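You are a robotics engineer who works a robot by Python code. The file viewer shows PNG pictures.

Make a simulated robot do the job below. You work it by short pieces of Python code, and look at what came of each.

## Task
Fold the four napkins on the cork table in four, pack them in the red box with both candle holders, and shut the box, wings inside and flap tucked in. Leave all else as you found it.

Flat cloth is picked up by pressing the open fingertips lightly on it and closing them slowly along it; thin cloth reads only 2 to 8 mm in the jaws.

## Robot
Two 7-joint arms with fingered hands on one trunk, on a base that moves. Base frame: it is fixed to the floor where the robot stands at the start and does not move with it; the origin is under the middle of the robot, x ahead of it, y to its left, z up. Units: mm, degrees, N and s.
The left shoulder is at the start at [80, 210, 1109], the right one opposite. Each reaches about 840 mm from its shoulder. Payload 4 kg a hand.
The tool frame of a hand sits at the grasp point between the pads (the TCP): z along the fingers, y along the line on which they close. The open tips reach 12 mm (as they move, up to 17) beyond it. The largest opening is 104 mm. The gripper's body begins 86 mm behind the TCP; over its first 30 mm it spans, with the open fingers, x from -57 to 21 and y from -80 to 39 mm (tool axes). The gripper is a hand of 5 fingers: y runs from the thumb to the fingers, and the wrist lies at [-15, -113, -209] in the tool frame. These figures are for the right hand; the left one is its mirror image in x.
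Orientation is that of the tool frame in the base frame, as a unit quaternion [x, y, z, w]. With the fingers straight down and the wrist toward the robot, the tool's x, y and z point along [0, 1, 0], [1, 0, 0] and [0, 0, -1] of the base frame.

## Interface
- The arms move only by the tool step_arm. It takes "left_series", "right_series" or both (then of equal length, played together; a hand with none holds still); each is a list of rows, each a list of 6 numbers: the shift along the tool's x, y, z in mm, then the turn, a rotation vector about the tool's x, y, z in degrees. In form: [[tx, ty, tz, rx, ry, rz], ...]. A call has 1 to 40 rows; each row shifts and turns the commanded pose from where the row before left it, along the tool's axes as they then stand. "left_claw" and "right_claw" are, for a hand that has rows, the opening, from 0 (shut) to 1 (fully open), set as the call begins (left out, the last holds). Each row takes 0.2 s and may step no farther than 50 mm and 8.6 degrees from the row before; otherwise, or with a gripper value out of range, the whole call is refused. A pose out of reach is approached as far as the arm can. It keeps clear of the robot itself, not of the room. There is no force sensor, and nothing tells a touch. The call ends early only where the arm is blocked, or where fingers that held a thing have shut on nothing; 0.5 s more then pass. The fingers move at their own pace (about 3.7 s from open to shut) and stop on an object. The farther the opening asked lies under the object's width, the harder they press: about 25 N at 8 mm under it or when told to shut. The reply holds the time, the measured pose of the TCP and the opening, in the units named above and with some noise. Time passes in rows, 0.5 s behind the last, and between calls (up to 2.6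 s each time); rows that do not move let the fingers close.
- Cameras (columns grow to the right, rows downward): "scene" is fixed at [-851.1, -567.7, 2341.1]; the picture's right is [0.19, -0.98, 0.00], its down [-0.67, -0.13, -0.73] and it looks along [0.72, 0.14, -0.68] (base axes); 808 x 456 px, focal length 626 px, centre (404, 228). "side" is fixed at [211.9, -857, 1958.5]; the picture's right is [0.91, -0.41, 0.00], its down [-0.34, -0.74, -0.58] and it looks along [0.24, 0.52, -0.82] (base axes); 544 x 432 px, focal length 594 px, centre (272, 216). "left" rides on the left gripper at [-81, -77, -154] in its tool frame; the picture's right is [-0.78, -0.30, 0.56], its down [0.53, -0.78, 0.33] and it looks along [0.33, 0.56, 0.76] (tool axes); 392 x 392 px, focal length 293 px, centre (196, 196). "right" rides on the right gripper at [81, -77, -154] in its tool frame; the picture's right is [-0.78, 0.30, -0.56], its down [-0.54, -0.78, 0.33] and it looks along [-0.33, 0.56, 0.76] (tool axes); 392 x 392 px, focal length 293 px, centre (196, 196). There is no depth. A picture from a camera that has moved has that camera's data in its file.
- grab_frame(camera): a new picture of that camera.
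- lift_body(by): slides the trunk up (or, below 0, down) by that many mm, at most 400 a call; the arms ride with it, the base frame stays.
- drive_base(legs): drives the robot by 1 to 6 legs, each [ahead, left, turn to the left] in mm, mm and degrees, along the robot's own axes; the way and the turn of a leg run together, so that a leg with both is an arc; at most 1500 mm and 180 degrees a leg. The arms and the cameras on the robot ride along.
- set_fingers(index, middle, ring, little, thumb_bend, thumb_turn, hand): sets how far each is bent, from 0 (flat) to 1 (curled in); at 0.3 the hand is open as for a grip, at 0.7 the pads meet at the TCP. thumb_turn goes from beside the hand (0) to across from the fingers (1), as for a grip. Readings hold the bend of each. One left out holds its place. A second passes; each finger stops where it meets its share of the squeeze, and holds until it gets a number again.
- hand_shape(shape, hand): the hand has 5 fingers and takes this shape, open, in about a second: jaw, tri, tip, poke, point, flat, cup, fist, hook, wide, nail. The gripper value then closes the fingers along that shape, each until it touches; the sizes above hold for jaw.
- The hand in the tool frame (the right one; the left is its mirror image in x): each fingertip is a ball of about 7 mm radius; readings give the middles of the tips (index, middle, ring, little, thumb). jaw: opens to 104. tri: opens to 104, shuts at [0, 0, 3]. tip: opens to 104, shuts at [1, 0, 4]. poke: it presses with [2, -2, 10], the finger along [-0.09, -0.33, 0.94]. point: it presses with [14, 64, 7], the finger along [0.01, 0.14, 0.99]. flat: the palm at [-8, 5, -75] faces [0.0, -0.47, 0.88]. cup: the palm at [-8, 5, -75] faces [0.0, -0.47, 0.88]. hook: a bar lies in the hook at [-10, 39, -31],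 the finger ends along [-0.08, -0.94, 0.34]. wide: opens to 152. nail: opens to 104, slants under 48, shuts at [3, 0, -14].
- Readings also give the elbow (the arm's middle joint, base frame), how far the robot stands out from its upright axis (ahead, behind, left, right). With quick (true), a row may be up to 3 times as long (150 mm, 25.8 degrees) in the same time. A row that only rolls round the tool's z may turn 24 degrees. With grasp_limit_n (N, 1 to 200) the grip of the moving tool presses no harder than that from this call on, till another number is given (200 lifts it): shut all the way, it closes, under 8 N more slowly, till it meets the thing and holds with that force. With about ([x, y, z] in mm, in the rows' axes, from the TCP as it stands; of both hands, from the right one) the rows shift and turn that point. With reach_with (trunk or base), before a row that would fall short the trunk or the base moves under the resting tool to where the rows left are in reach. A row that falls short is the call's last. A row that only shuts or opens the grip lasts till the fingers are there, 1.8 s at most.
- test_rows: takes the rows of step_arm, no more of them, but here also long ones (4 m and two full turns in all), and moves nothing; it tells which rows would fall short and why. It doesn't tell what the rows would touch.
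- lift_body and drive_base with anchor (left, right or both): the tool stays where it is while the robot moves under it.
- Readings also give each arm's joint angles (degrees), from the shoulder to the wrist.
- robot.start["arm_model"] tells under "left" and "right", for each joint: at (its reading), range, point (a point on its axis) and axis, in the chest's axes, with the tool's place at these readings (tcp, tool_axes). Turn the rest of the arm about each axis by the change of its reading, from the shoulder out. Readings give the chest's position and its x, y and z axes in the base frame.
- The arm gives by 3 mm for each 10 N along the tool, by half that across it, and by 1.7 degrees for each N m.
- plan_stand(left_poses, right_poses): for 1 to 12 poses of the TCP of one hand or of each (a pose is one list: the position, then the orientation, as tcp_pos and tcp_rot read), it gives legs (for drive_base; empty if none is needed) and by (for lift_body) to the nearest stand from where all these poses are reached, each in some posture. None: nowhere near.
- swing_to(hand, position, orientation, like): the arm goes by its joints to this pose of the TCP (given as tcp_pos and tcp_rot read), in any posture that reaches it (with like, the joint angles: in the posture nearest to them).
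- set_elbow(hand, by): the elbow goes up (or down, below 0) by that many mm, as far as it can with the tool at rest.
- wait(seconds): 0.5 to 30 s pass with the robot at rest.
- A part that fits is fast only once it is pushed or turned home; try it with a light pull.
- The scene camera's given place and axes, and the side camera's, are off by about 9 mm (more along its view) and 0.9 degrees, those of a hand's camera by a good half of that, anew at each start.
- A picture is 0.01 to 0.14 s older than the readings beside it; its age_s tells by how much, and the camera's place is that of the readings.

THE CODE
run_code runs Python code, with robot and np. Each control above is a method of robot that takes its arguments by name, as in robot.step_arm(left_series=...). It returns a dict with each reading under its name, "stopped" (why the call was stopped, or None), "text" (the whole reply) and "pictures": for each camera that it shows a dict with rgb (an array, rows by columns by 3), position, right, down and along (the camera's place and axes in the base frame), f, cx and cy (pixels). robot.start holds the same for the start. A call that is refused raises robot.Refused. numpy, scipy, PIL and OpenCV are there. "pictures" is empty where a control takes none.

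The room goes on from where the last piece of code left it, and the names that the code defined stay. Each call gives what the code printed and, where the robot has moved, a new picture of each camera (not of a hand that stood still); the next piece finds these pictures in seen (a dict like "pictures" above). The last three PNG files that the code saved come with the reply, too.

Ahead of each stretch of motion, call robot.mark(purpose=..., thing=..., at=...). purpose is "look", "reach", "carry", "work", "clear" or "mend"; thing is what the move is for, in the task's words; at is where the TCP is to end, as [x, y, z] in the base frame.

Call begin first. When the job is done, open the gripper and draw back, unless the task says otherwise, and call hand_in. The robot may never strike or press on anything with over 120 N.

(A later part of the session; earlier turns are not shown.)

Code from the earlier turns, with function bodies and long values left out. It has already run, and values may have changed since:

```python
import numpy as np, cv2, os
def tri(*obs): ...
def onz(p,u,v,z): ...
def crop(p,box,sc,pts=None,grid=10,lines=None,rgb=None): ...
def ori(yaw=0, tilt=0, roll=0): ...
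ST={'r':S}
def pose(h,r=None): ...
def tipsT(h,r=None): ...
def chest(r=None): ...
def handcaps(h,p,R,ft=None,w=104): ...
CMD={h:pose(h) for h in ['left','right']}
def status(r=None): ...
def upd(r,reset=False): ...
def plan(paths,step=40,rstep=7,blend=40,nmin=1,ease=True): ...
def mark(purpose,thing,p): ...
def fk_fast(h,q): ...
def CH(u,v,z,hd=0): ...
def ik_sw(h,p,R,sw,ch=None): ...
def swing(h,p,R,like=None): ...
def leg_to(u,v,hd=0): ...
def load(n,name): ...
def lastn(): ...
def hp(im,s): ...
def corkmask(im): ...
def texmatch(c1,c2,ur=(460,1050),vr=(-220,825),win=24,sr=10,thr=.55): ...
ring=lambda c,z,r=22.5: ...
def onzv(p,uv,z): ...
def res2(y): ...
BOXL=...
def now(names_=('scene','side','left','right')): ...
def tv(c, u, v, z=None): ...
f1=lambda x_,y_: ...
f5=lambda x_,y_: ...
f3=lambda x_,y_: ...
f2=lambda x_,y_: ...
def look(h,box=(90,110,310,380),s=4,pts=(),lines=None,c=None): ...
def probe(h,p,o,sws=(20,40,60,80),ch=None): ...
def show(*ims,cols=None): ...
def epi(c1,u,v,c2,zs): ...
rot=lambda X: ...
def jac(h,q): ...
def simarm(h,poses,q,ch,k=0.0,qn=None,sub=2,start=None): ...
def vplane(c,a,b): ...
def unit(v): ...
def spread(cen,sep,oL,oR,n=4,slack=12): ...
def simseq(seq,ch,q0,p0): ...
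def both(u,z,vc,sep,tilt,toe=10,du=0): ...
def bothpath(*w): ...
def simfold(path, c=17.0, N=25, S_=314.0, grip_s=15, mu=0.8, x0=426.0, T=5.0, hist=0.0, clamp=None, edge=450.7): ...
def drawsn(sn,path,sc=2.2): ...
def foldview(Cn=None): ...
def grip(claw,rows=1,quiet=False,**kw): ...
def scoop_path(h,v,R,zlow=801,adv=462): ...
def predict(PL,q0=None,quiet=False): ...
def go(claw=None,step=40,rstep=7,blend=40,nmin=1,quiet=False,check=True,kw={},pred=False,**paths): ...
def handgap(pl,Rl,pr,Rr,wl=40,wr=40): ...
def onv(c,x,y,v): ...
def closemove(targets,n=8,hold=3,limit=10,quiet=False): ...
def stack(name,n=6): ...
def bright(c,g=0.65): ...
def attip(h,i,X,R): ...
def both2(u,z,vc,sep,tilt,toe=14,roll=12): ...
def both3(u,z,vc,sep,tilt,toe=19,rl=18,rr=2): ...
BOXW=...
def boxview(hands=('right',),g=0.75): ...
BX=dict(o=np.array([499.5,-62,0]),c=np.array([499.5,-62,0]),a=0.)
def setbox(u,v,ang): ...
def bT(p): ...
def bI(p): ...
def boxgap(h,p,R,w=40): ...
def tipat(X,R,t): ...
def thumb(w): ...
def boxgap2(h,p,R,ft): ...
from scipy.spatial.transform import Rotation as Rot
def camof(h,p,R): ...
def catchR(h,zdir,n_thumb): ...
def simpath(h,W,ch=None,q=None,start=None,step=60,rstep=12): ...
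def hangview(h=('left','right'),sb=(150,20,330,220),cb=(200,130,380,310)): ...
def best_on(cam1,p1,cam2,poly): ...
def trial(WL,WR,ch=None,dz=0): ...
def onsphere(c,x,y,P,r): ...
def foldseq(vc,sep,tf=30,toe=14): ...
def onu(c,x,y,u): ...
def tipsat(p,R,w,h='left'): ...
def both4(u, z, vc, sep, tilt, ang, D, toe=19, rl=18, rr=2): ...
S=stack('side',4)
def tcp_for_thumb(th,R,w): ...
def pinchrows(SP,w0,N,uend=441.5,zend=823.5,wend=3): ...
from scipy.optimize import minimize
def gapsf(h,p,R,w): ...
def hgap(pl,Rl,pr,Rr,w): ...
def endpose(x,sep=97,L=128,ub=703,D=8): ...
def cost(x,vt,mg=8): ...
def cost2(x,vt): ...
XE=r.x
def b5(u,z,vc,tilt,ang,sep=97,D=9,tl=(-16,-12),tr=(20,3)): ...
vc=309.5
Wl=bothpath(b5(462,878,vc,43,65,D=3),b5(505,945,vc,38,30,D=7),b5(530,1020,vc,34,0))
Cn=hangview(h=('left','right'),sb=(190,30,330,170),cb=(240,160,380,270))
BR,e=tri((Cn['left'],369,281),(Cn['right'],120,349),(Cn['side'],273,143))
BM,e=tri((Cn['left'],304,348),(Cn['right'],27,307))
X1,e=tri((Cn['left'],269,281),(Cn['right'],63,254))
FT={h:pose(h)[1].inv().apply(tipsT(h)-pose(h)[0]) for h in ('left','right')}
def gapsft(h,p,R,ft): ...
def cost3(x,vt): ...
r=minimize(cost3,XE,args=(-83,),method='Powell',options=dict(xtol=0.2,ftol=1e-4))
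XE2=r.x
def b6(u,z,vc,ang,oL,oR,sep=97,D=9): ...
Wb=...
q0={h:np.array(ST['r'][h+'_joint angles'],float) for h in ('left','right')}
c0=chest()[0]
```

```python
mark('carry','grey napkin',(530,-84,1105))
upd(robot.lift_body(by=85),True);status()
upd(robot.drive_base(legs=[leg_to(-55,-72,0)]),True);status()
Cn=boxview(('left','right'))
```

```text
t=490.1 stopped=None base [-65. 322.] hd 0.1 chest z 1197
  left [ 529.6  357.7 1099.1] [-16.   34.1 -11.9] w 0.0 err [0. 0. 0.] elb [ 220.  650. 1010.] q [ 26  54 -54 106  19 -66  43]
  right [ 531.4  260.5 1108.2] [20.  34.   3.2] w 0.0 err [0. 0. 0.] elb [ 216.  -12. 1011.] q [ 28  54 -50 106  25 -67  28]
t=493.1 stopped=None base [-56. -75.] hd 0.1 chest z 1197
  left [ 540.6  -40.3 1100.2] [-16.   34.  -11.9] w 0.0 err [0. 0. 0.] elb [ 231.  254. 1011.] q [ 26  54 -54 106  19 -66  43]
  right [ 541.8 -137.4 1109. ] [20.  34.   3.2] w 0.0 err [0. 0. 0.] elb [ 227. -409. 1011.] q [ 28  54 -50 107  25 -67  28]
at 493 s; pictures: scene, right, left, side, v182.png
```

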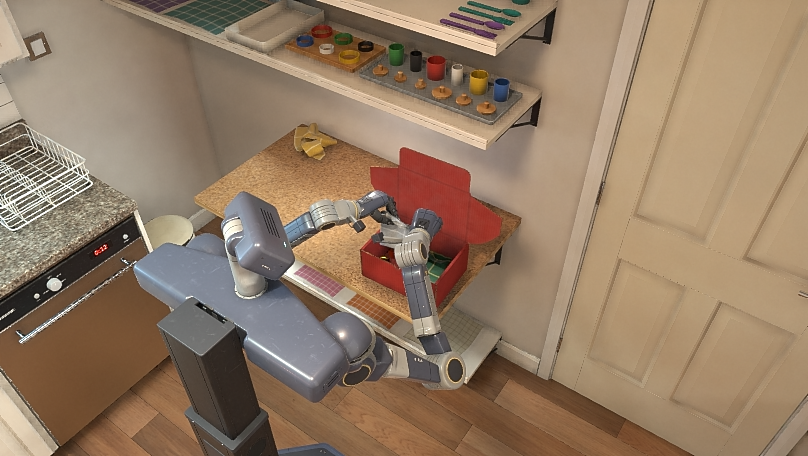

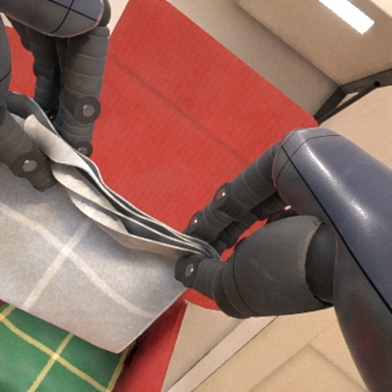

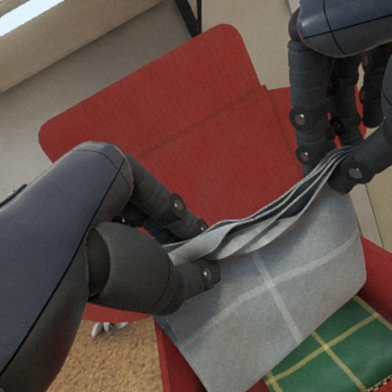

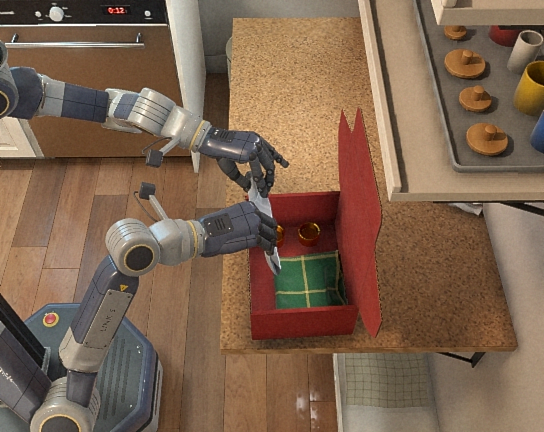

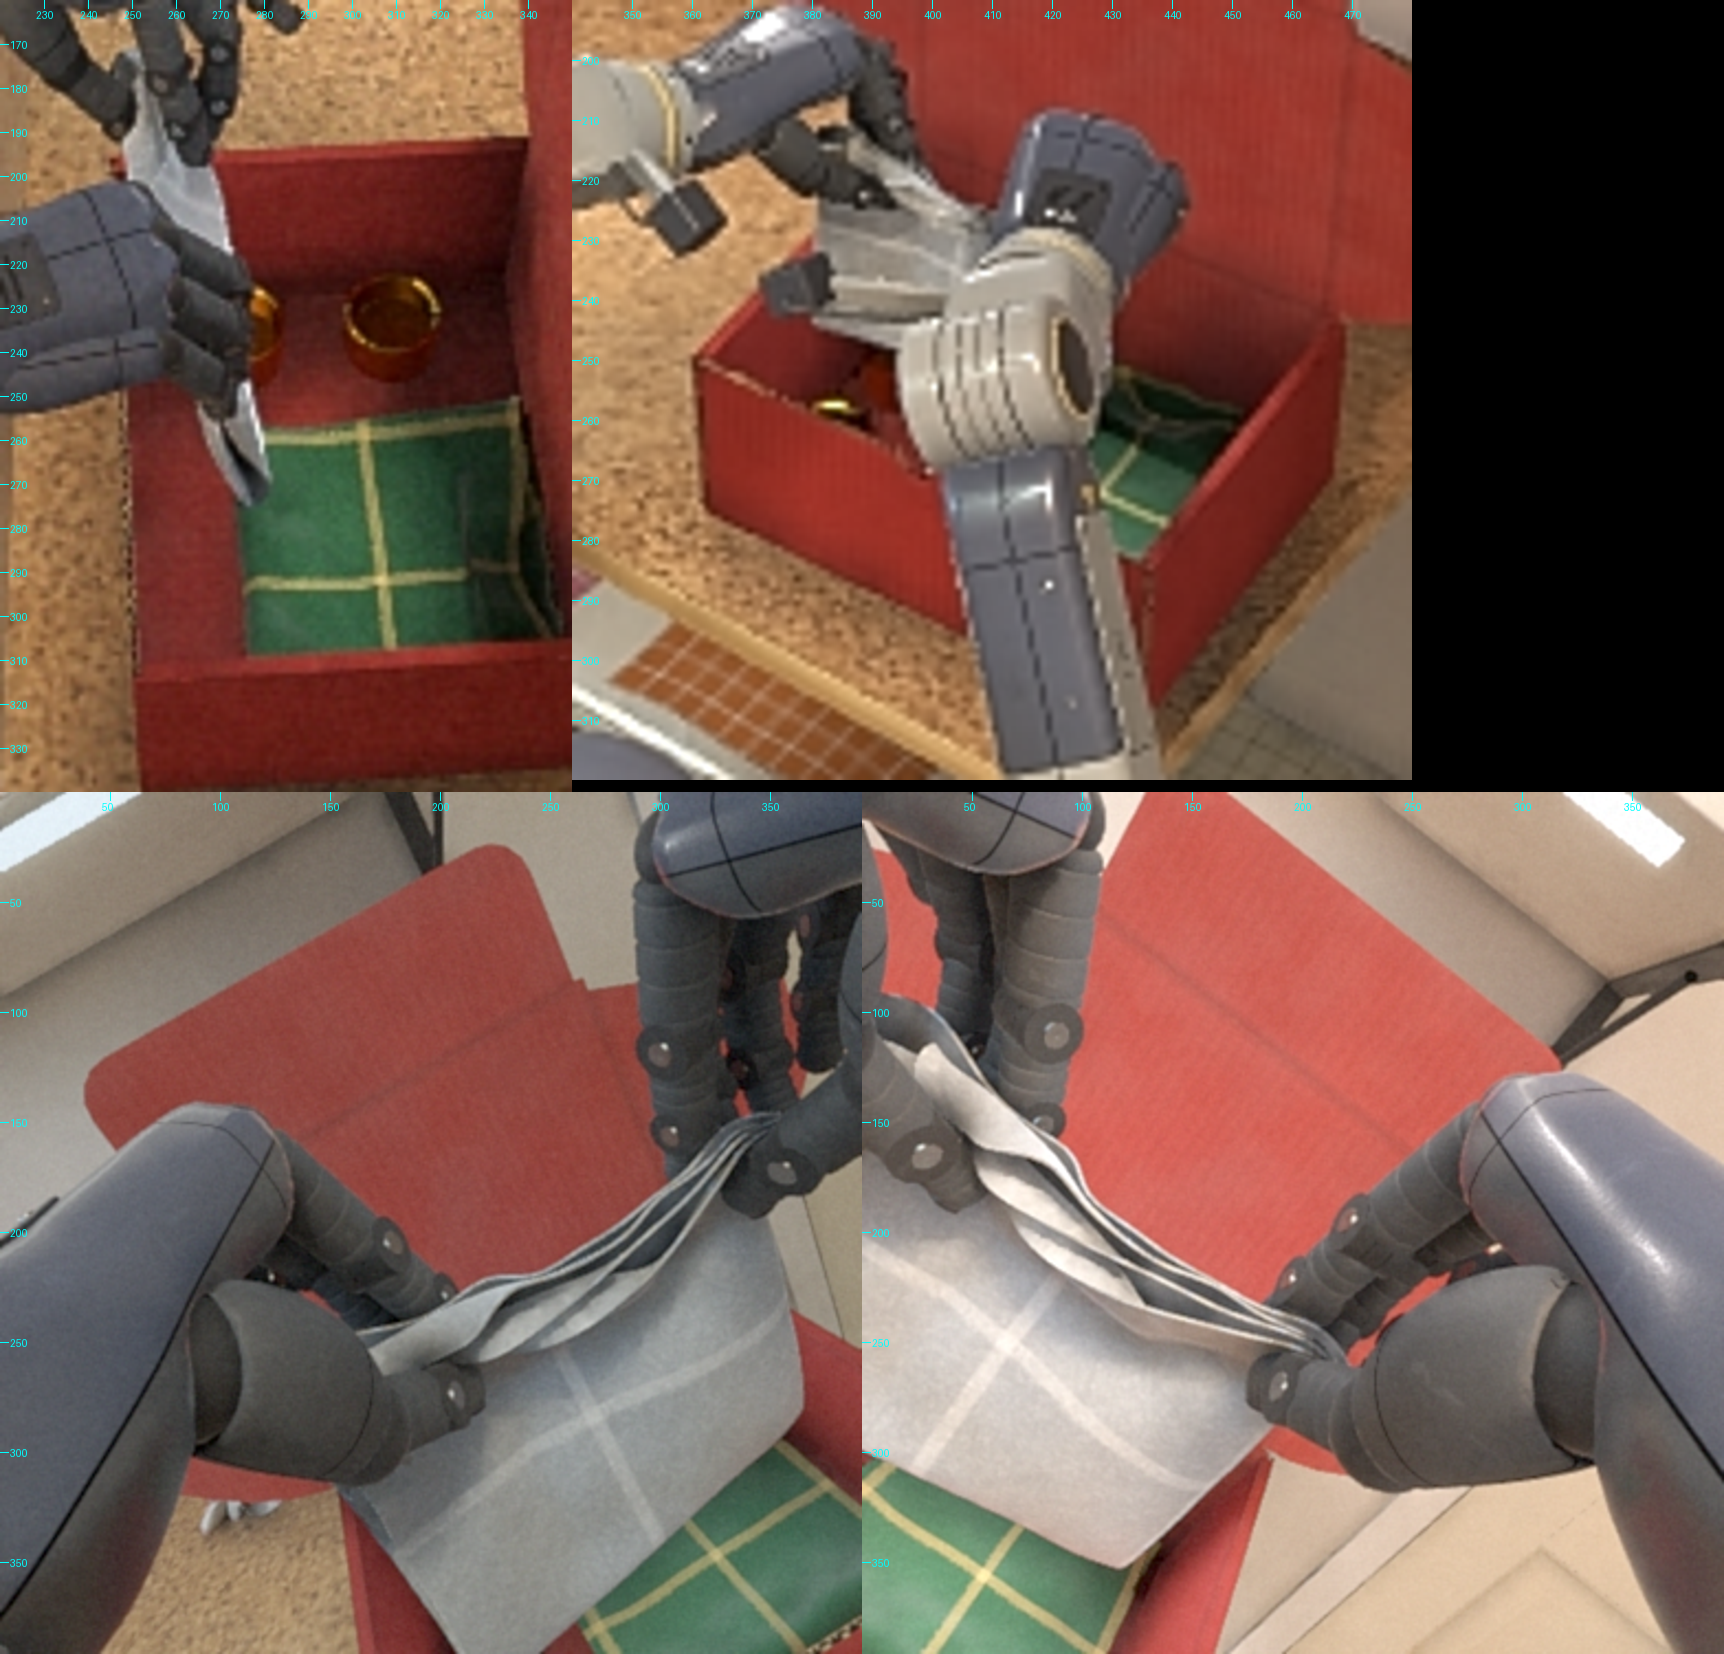

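```python
S2=stack('side',5);C2=stack('scene',5)
L=[[bT(p) for p in l] for l in BOXL[:1]]
show(crop(S,(235,180,395,345),6,lines=L),crop(S2,(235,180,395,345),6,lines=L))
print(tri((Cn['right'],120,351),(S2,277.5,274.5)))
show(crop(C2,(350,195,480,320),8,lines=L))
```

```text
(array([ 567.2, -146.8,  978.6]), [0.0, 0.0])
at 494 s; pictures: v183.png, v184.png
```

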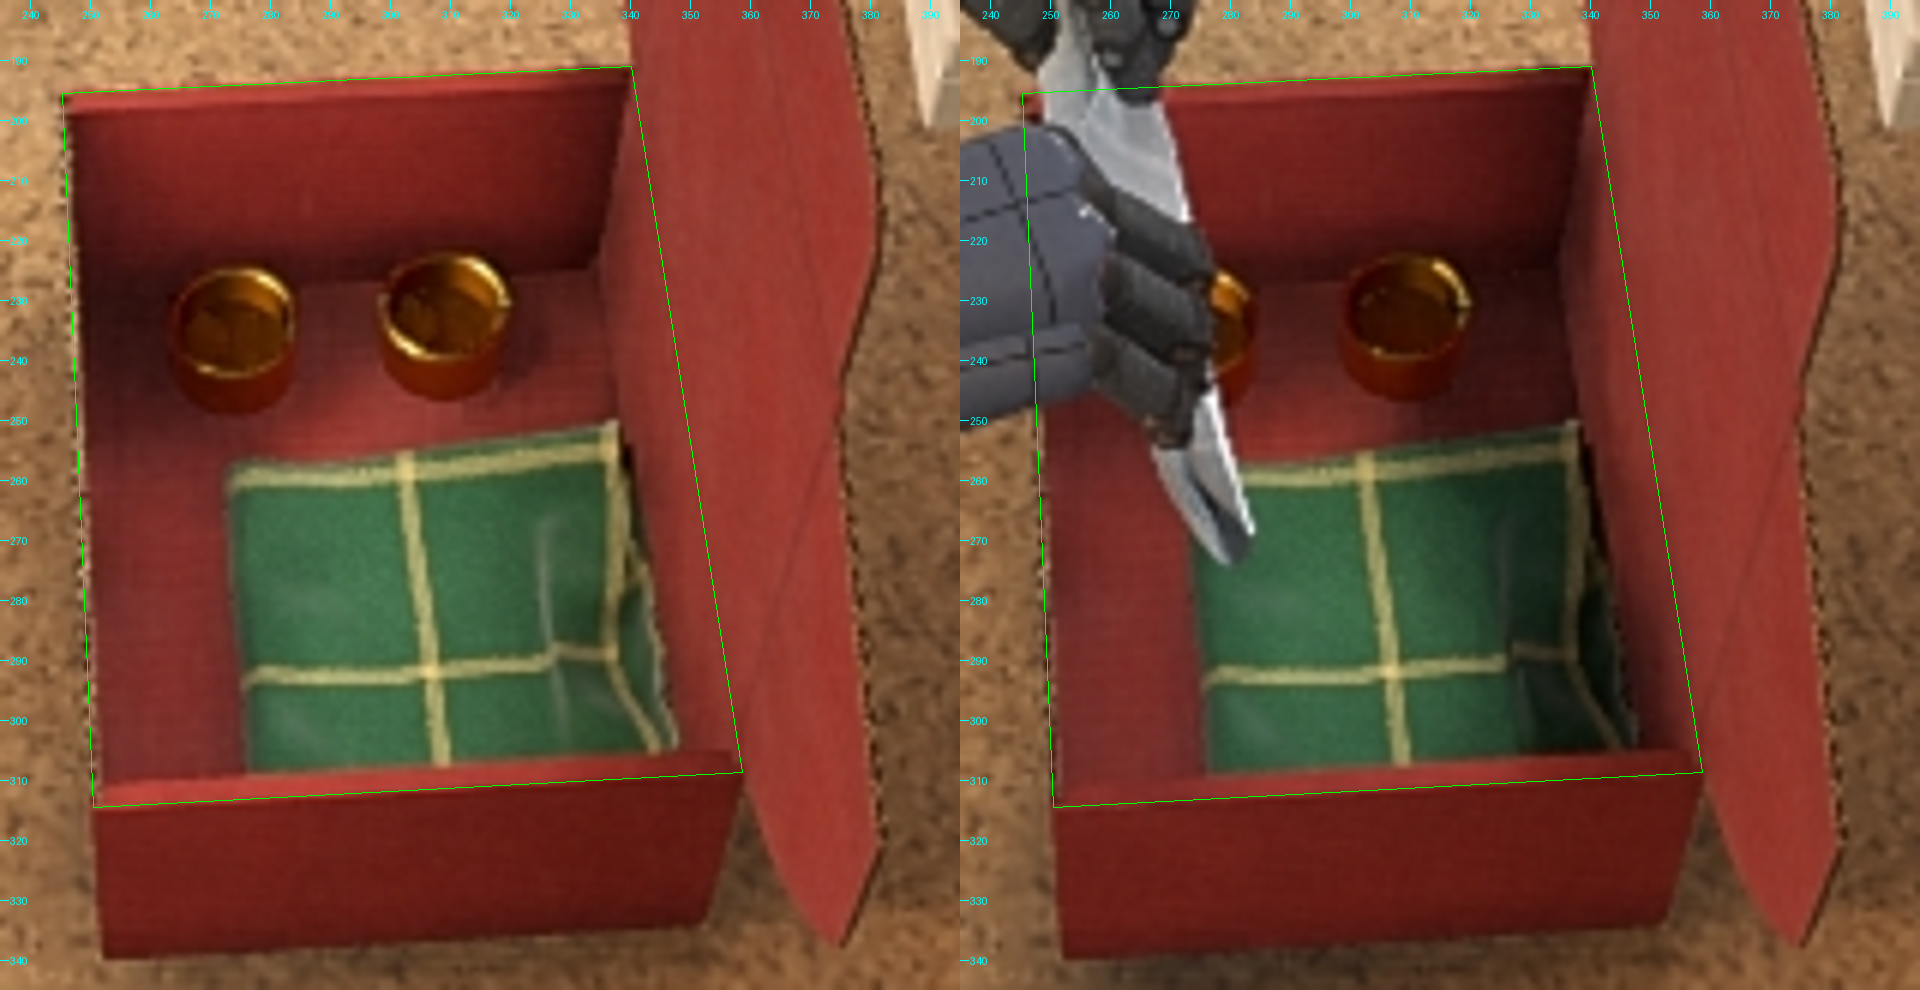

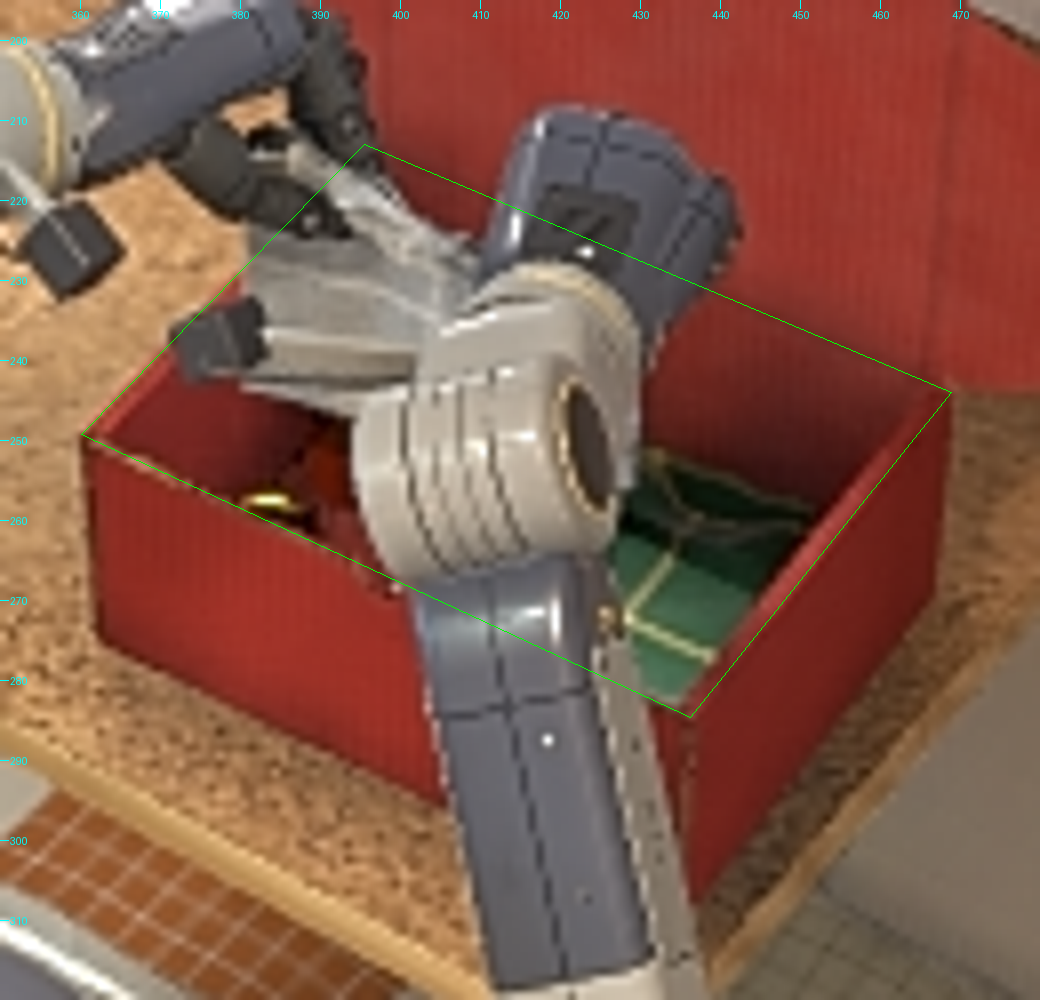

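```python
for z in (975,985,995): print(z,onz(C2,380,243.5,z).round(0),onz(C2,393,246.7,z).round(0))
cL=stack('left',4);cR=stack('right',4)
print('cross',tri((cL,269.5,282),(cR,63,254)))
print('mid bottom',tri((cL,302,345),(cR,27,307)))
Pl=pose('left')[0]
for y in (300,340,390): pass
print('left edge ray',[onu(cL,207,391,u).round(0).tolist() for u in (500,510,520,530,540)])
print('left stripe end',[onu(cL,180,348,u).round(0).tolist() for u in (500,510,520,530,540)])
print('bottom ray',[onu(cL,246,391,u).round(0).tolist() for u in (500,510,520,530,540)])
show(crop(S2,(235,160,300,290),7),crop(C2,(365,200,425,260),14))
```

```text
975 [531.  10. 975.] [543. -31. 975.]
985 [523.   4. 985.] [534. -38. 985.]
995 [515.  -3. 995.] [526. -44. 995.]
cross (array([ 538.6,  -71.6, 1050.5]), [1.3, 1.3])
mid bottom (array([533.3, -70.8, 992.5]), [2.8, 2.8])
left edge ray [[500.0, -5.0, 1039.0], [510.0, -1.0, 1026.0], [520.0, 3.0, 1012.0], [530.0, 8.0, 999.0], [540.0, 12.0, 985.0]]
left stripe end [[500.0, -9.0, 1079.0], [510.0, -4.0, 1069.0], [520.0, -0.0, 1058.0], [530.0, 4.0, 1048.0], [540.0, 8.0, 1038.0]]
bottom ray [[500.0, -24.0, 1022.0], [510.0, -22.0, 1008.0], [520.0, -19.0, 992.0], [530.0, -16.0, 978.0], [540.0, -13.0, 963.0]]
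at 494 s; pictures: v185.png
```

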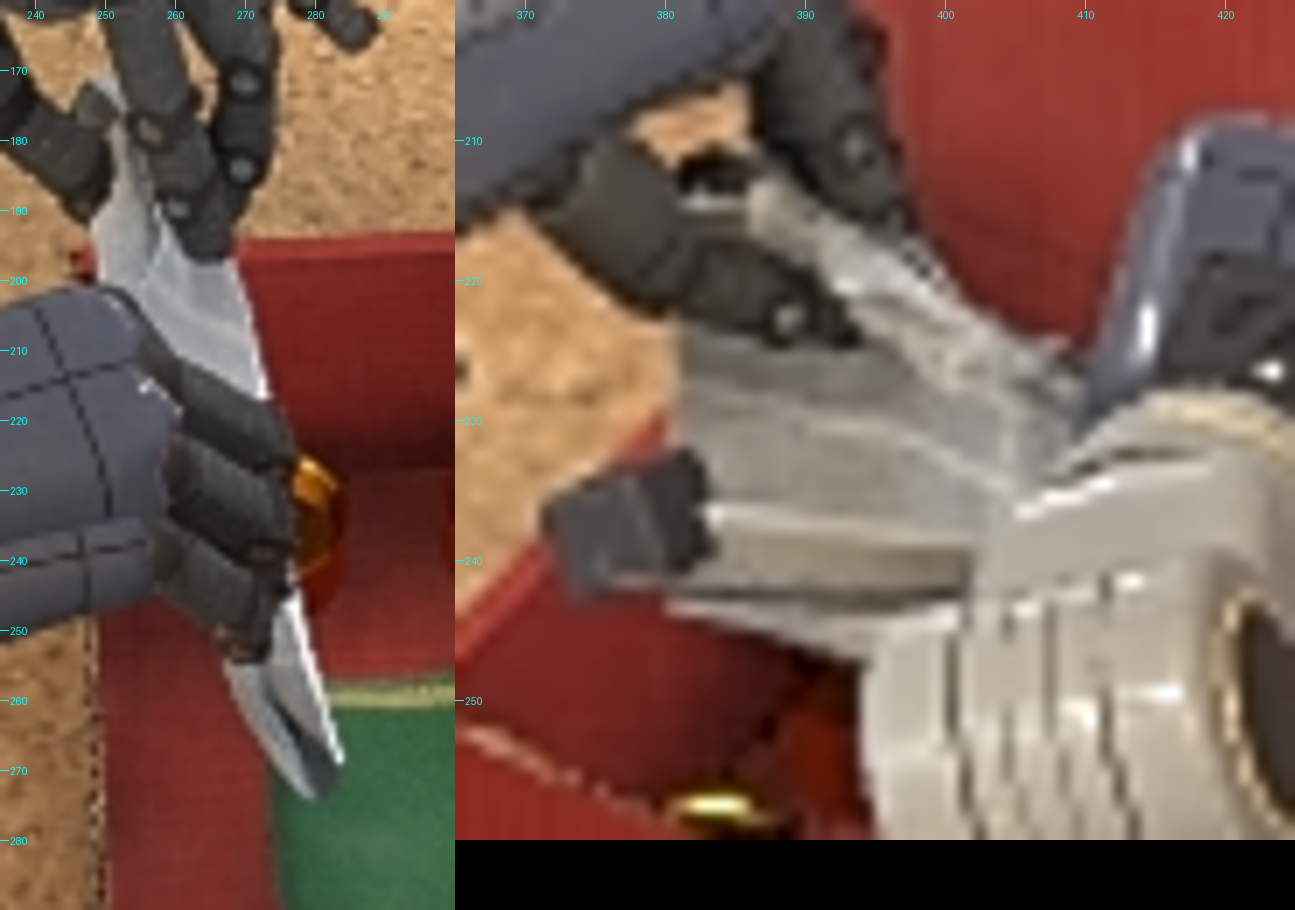

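```python
for oL in [(-16,42,-12),(-10,50,-12),(-6,52,-10),(-10,55,-8),(-12,50,0)]:
    for oR in [(14,30,3),(18,28,8)]:
        a=(np.array((680,-33,958.)),ori(*oL));b=(np.array((662,-128,968.)),ori(*oR))
        print(oL,oR,gapsft('left',*a,FT['left']),gapsft('right',*b,FT['right']),round(hgap(*a,*b,0)),(a[1].apply(FT['left'][3])).round(0))
```

```text
(-16, 42, -12) (14, 30, 3) {'front': 50, 'left': 49, 'right': 143, 'back': 16, 'lid': -8, 'floor': 115} {'front': 90, 'left': 179, 'right': 36, 'back': 42, 'lid': 29, 'floor': 128} 10 [36. 42. 28.]
(-16, 42, -12) (18, 28, 8) {'front': 50, 'left': 49, 'right': 143, 'back': 16, 'lid': -8, 'floor': 115} {'front': 94, 'left': 181, 'right': 33, 'back': 41, 'lid': 25, 'floor': 128} 33 [36. 42. 28.]
(-10, 50, -12) (14, 30, 3) {'front': 25, 'left': 33, 'right': 129, 'back': 18, 'lid': -5, 'floor': 114} {'front': 90, 'left': 179, 'right': 36, 'back': 42, 'lid': 29, 'floor': 128} 19 [26. 47. 31.]
(-10, 50, -12) (18, 28, 8) {'front': 25, 'left': 33, 'right': 129, 'back': 18, 'lid': -5, 'floor': 114} {'front': 94, 'left': 181, 'right': 33, 'back': 41, 'lid': 25, 'floor': 128} 38 [26. 47. 31.]
(-6, 52, -10) (14, 30, 3) {'front': 20, 'left': 38, 'right': 111, 'back': 18, 'lid': 0, 'floor': 114} {'front': 90, 'left': 179, 'right': 36, 'back': 42, 'lid': 29, 'floor': 128} 26 [22. 48. 33.]
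(-6, 52, -10) (18, 28, 8) {'front': 20, 'left': 38, 'right': 111, 'back': 18, 'lid': 0, 'floor': 114} {'front': 94, 'left': 181, 'right': 33, 'back': 41, 'lid': 25, 'floor': 128} 40 [22. 48. 33.]
(-10, 55, -8) (14, 30, 3) {'front': 11, 'left': 25, 'right': 115, 'back': 18, 'lid': -1, 'floor': 114} {'front': 90, 'left': 179, 'right': 36, 'back': 42, 'lid': 29, 'floor': 128} 39 [22. 46. 36.]
(-10, 55, -8) (18, 28, 8) {'front': 11, 'left': 25, 'right': 115, 'back': 18, 'lid': -1, 'floor': 114} {'front': 94, 'left': 181, 'right': 33, 'back': 41, 'lid': 25, 'floor': 128} 55 [22. 46. 36.]
(-12, 50, 0) (14, 30, 3) {'front': 29, 'left': 39, 'right': 119, 'back': 19, 'lid': -5, 'floor': 114} {'front': 90, 'left': 179, 'right': 36, 'back': 42, 'lid': 29, 'floor': 128} 35 [26. 39. 41.]
(-12, 50, 0) (18, 28, 8) {'front': 29, 'left': 39, 'right': 119, 'back': 19, 'lid': -5, 'floor': 114} {'front': 94, 'left': 181, 'right': 33, 'back': 41, 'lid': 25, 'floor': 128} 52 [26. 39. 41.]
at 494 s; pictures: none, as the robot has not moved
```

```python
oL=ori(-8,50,-8);oR=ori(18,28,8)
W=dict(left=[((630,-36,1075),ori(-12,43,-10)),((674,-34,1020),oL),((675,-34,966),oL)],right=[((622,-132,1086),ori(19,31,5)),((661,-129,1033),oR),((662,-129,980),oR)])
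mark('carry','grey napkin',(668,-81,973))
go(**W,step=[26,22,16],pred=True)
Cn=boxview(('left','right'))
```

```text
pred left q [ 10  39 -44  68 -40 -25  73] elb [200. 180. 954.] counter gap 566 table/box gap 205 margins [ 82  70  93  43 124  51  99] max j6 -25 min j2 39
 pred right q [ 19  54 -50  70  29 -42  21] elb [ 244. -374. 1009.] counter gap 1187 table/box gap 140 margins [ 79  65  97  43 133  50 145] max j6 -42 min j2 54
t=497.1 stopped=None base [-56. -76.] hd 0.1 chest z 1196
  left [674.6 -33.8 966.3] [-8.1 49.9 -7.9] w 0.0 err [-0.4  0.2  0.3] elb [195. 178. 951.] q [  9  38 -43  70 -39 -25  71]
  right [ 661.5 -128.4  980.4] [18.1 28.3  8. ] w 0.0 err [-0.5  0.6  0.4] elb [ 240. -373. 1005.] q [ 19  53 -49  71  28 -42  20]
at 497 s; pictures: scene, right, left, side, v186.png
```

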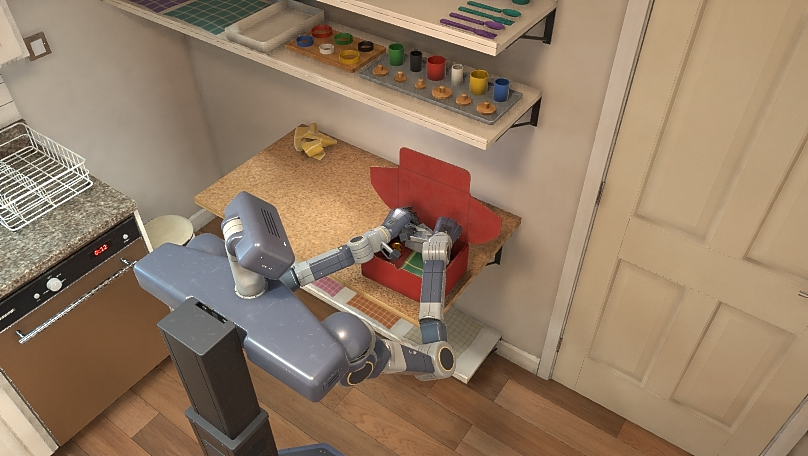

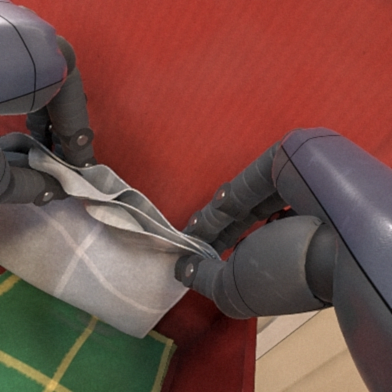

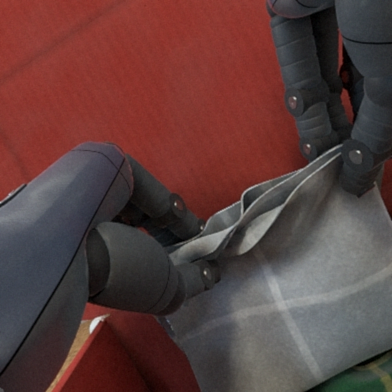

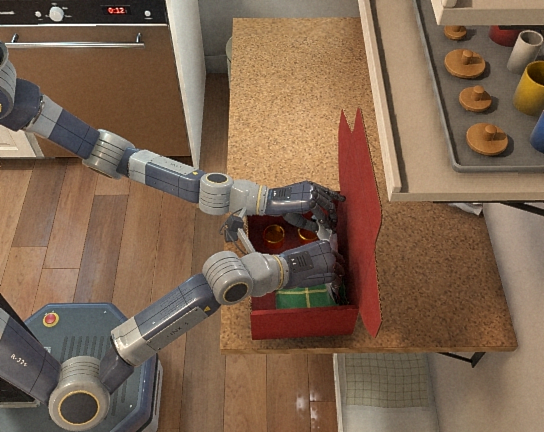

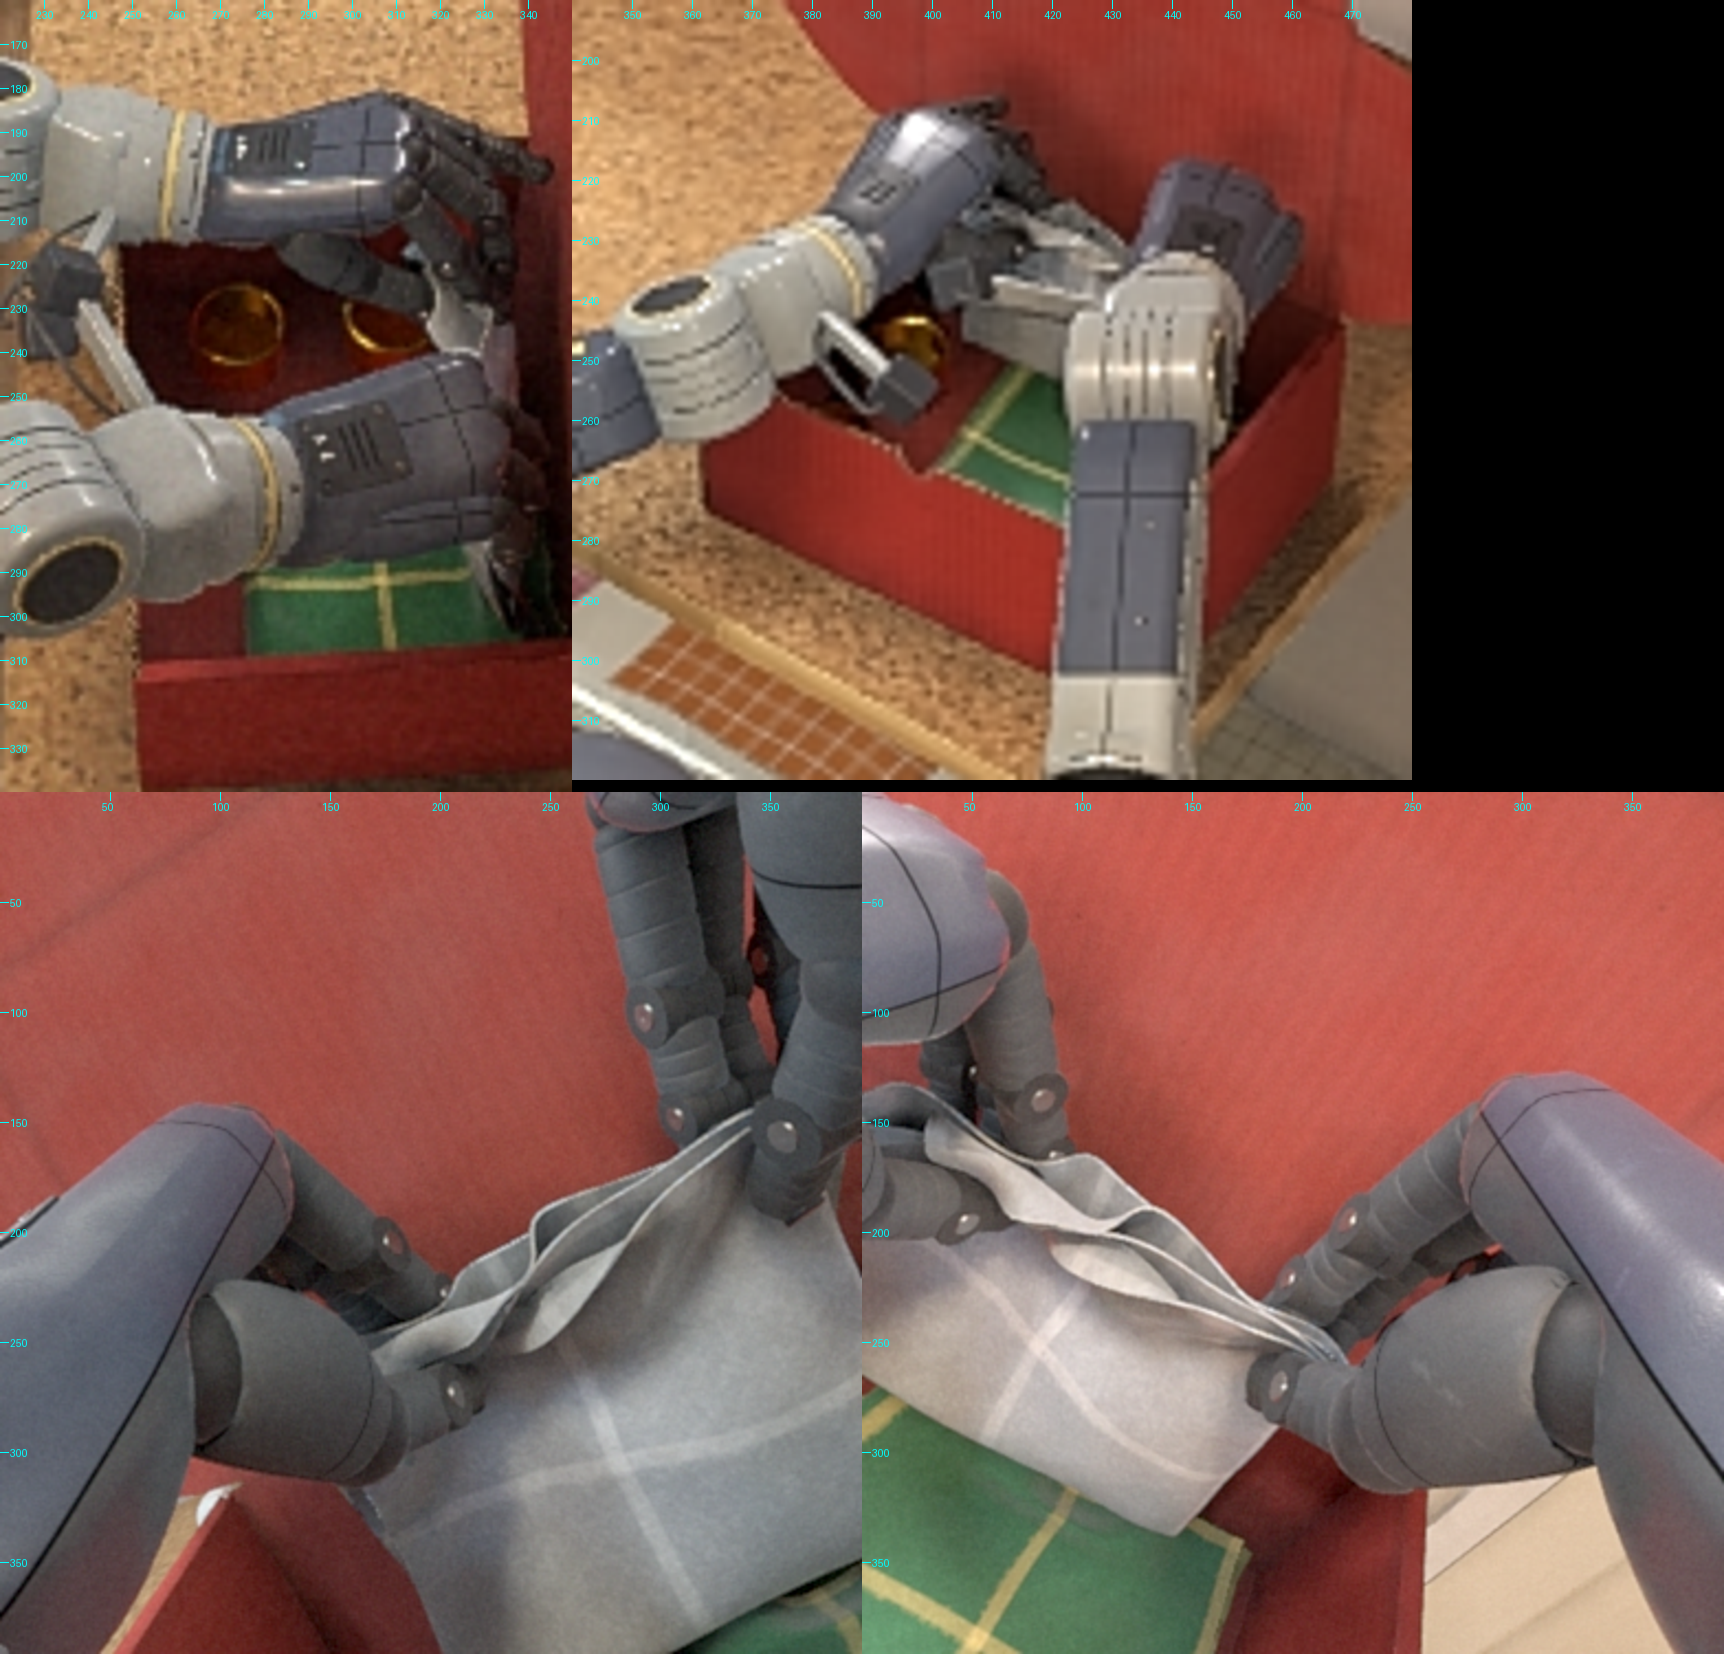

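```python
print('BR',tri((Cn['right'],143,337),(Cn['side'],337.5,303.5)))
print('mid',tri((Cn['left'],321,380),(Cn['right'],56,296)))
for z in (845,855,865): print(z,onz(Cn['scene'],405,245.5,z).round(0),onz(Cn['right'],143,337,z).round(0),onz(Cn['right'],56,296,z).round(0),onz(Cn['right'],0,266,z).round(0))
show(crop(bright(stack('side',6),.6),(300,215,360,315),9),crop(bright(stack('scene',6),.7),(385,215,445,275),15))
```

```text
BR (array([ 692.1, -143.5,  848.7]), [0.3, 0.3])
mid (array([671.9, -64.2, 855.1]), [1.3, 1.3])
845 [675.  18. 845.] [ 695. -144.  845.] [679. -61. 845.] [672. -10. 845.]
855 [667.  12. 855.] [ 688. -142.  855.] [672. -63. 855.] [666. -14. 855.]
865 [659.   6. 865.] [ 680. -141.  865.] [666. -65. 865.] [660. -18. 865.]
at 497 s; pictures: v187.png
```

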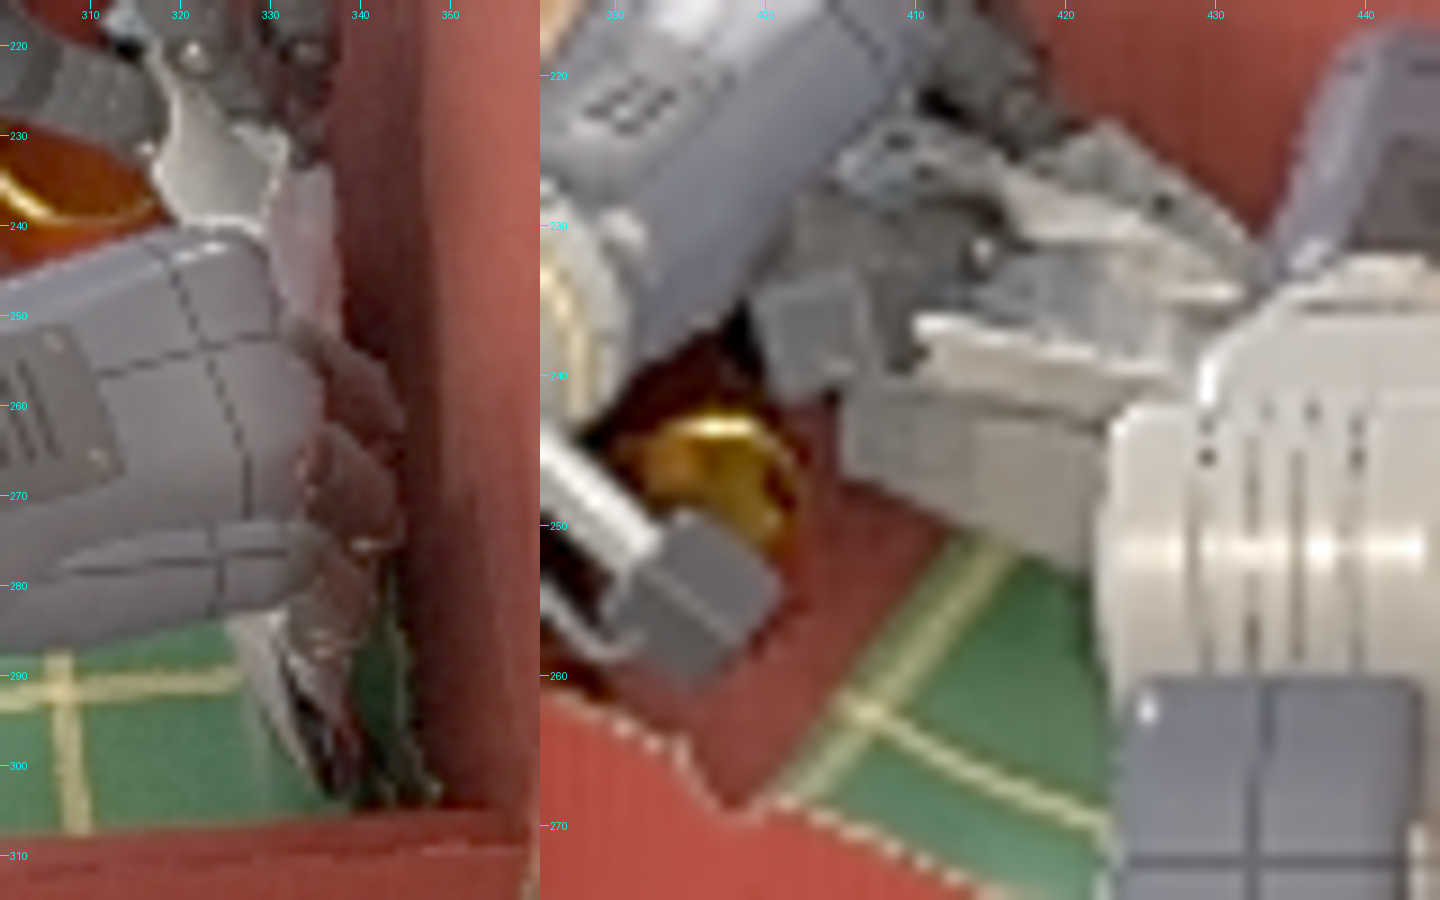

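```python
print('lid top right',tri((cL,268,88),(C2,470.5,194.5)))
WL=[((678,-38,951),ori(-8,50,-8)),((636,-38,943),ori(-13,39,-11)),((602,-37,920),ori(-18,26,-14)),((589,-36,888),ori(-21,18,-16))]
WR=[((666,-132,970),ori(18,28,8)),((631,-133,960),ori(18,24,6)),((598,-133,933),ori(16,14,3)),((584,-133,896),ori(14,7,2))]
for a,b in zip(WL,WR):
    a=(np.array(a[0],float),a[1]);b=(np.array(b[0],float),b[1])
    print(gapsft('left',*a,FT['left']),gapsft('right',*b,FT['right']),round(hgap(*a,*b,0)),np.linalg.norm(a[0]-b[0]).round())
PL=plan(dict(left=WL,right=WR),step=[8,14,14,12]);predict(PL,quiet=False)
print(min(min(gapsft(h,p,R,FT[h]).values()) for h in PL for p,R in PL[h][4:]))
```

```text
lid top right (array([ 722.9, -188.7, 1134.7]), [1.1, 1.1])
{'front': 20, 'left': 37, 'right': 110, 'back': 17, 'lid': -1, 'floor': 107} {'front': 97, 'left': 186, 'right': 32, 'back': 39, 'lid': 21, 'floor': 130} 47 97.0
{'front': 38, 'left': 46, 'right': 140, 'back': 39, 'lid': 30, 'floor': 100} {'front': 68, 'left': 184, 'right': 26, 'back': 68, 'lid': 53, 'floor': 120} 29 97.0
{'front': 28, 'left': 40, 'right': 142, 'back': 50, 'lid': 53, 'floor': 79} {'front': 34, 'left': 178, 'right': 13, 'back': 84, 'lid': 80, 'floor': 95} 19 97.0
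{'front': 16, 'left': 18, 'right': 144, 'back': 58, 'lid': 71, 'floor': 49} {'front': 16, 'left': 163, 'right': 12, 'back': 88, 'lid': 91, 'floor': 59} 15 97.0
 pred left q [ 31  53 -74  75  43 -37  28] elb [ 221.  275. 1011.] counter gap 543 table/box gap 212 margins [ 76  71  73  65 121  78  98] max j6 -24 min j2 37
 pred right q [ 18  50 -54  75  25 -64  25] elb [ 234. -367.  995.] counter gap 1179 table/box gap 145 margins [ 86  71  93  67 135  51 147] max j6 -41 min j2 50
12
at 497 s; pictures: none, as the robot has not moved
```

```python
WL[0]=((676,-38,951),ori(-8,50,-8))
mark('carry','grey napkin',(586,-85,892))
go(left=WL,right=WR,step=[8,14,14,12],blend=14,pred=True)
Cn=boxview(('left','right'),g=0.65)
```

```text
pred left q [ 31  53 -74  75  43 -37  28] elb [ 221.  275. 1011.] counter gap 543 table/box gap 212 margins [ 76  71  73  65 121  78  98] max j6 -24 min j2 37
 pred right q [ 18  50 -54  75  25 -64  25] elb [ 234. -367.  995.] counter gap 1179 table/box gap 145 margins [ 86  71  93  67 135  51 147] max j6 -41 min j2 50
t=500.1 stopped=None base [-56. -76.] hd 0.1 chest z 1197
  left [589.1 -35.3 888.6] [-21.2  18.2 -16.4] w 0.0 err [0.1 0.7 0.6] elb [ 221.  282. 1021.] q [ 32  55 -77  75  44 -35  30]
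  right [ 582.2 -131.9  896.8] [14.2  6.8  1.9] w 0.0 err [-1.8  1.1  0.8] elb [ 233. -370.  996.] q [ 18  50 -55  76  24 -65  25]
at 500 s; pictures: scene, right, left, side, v188.png
```

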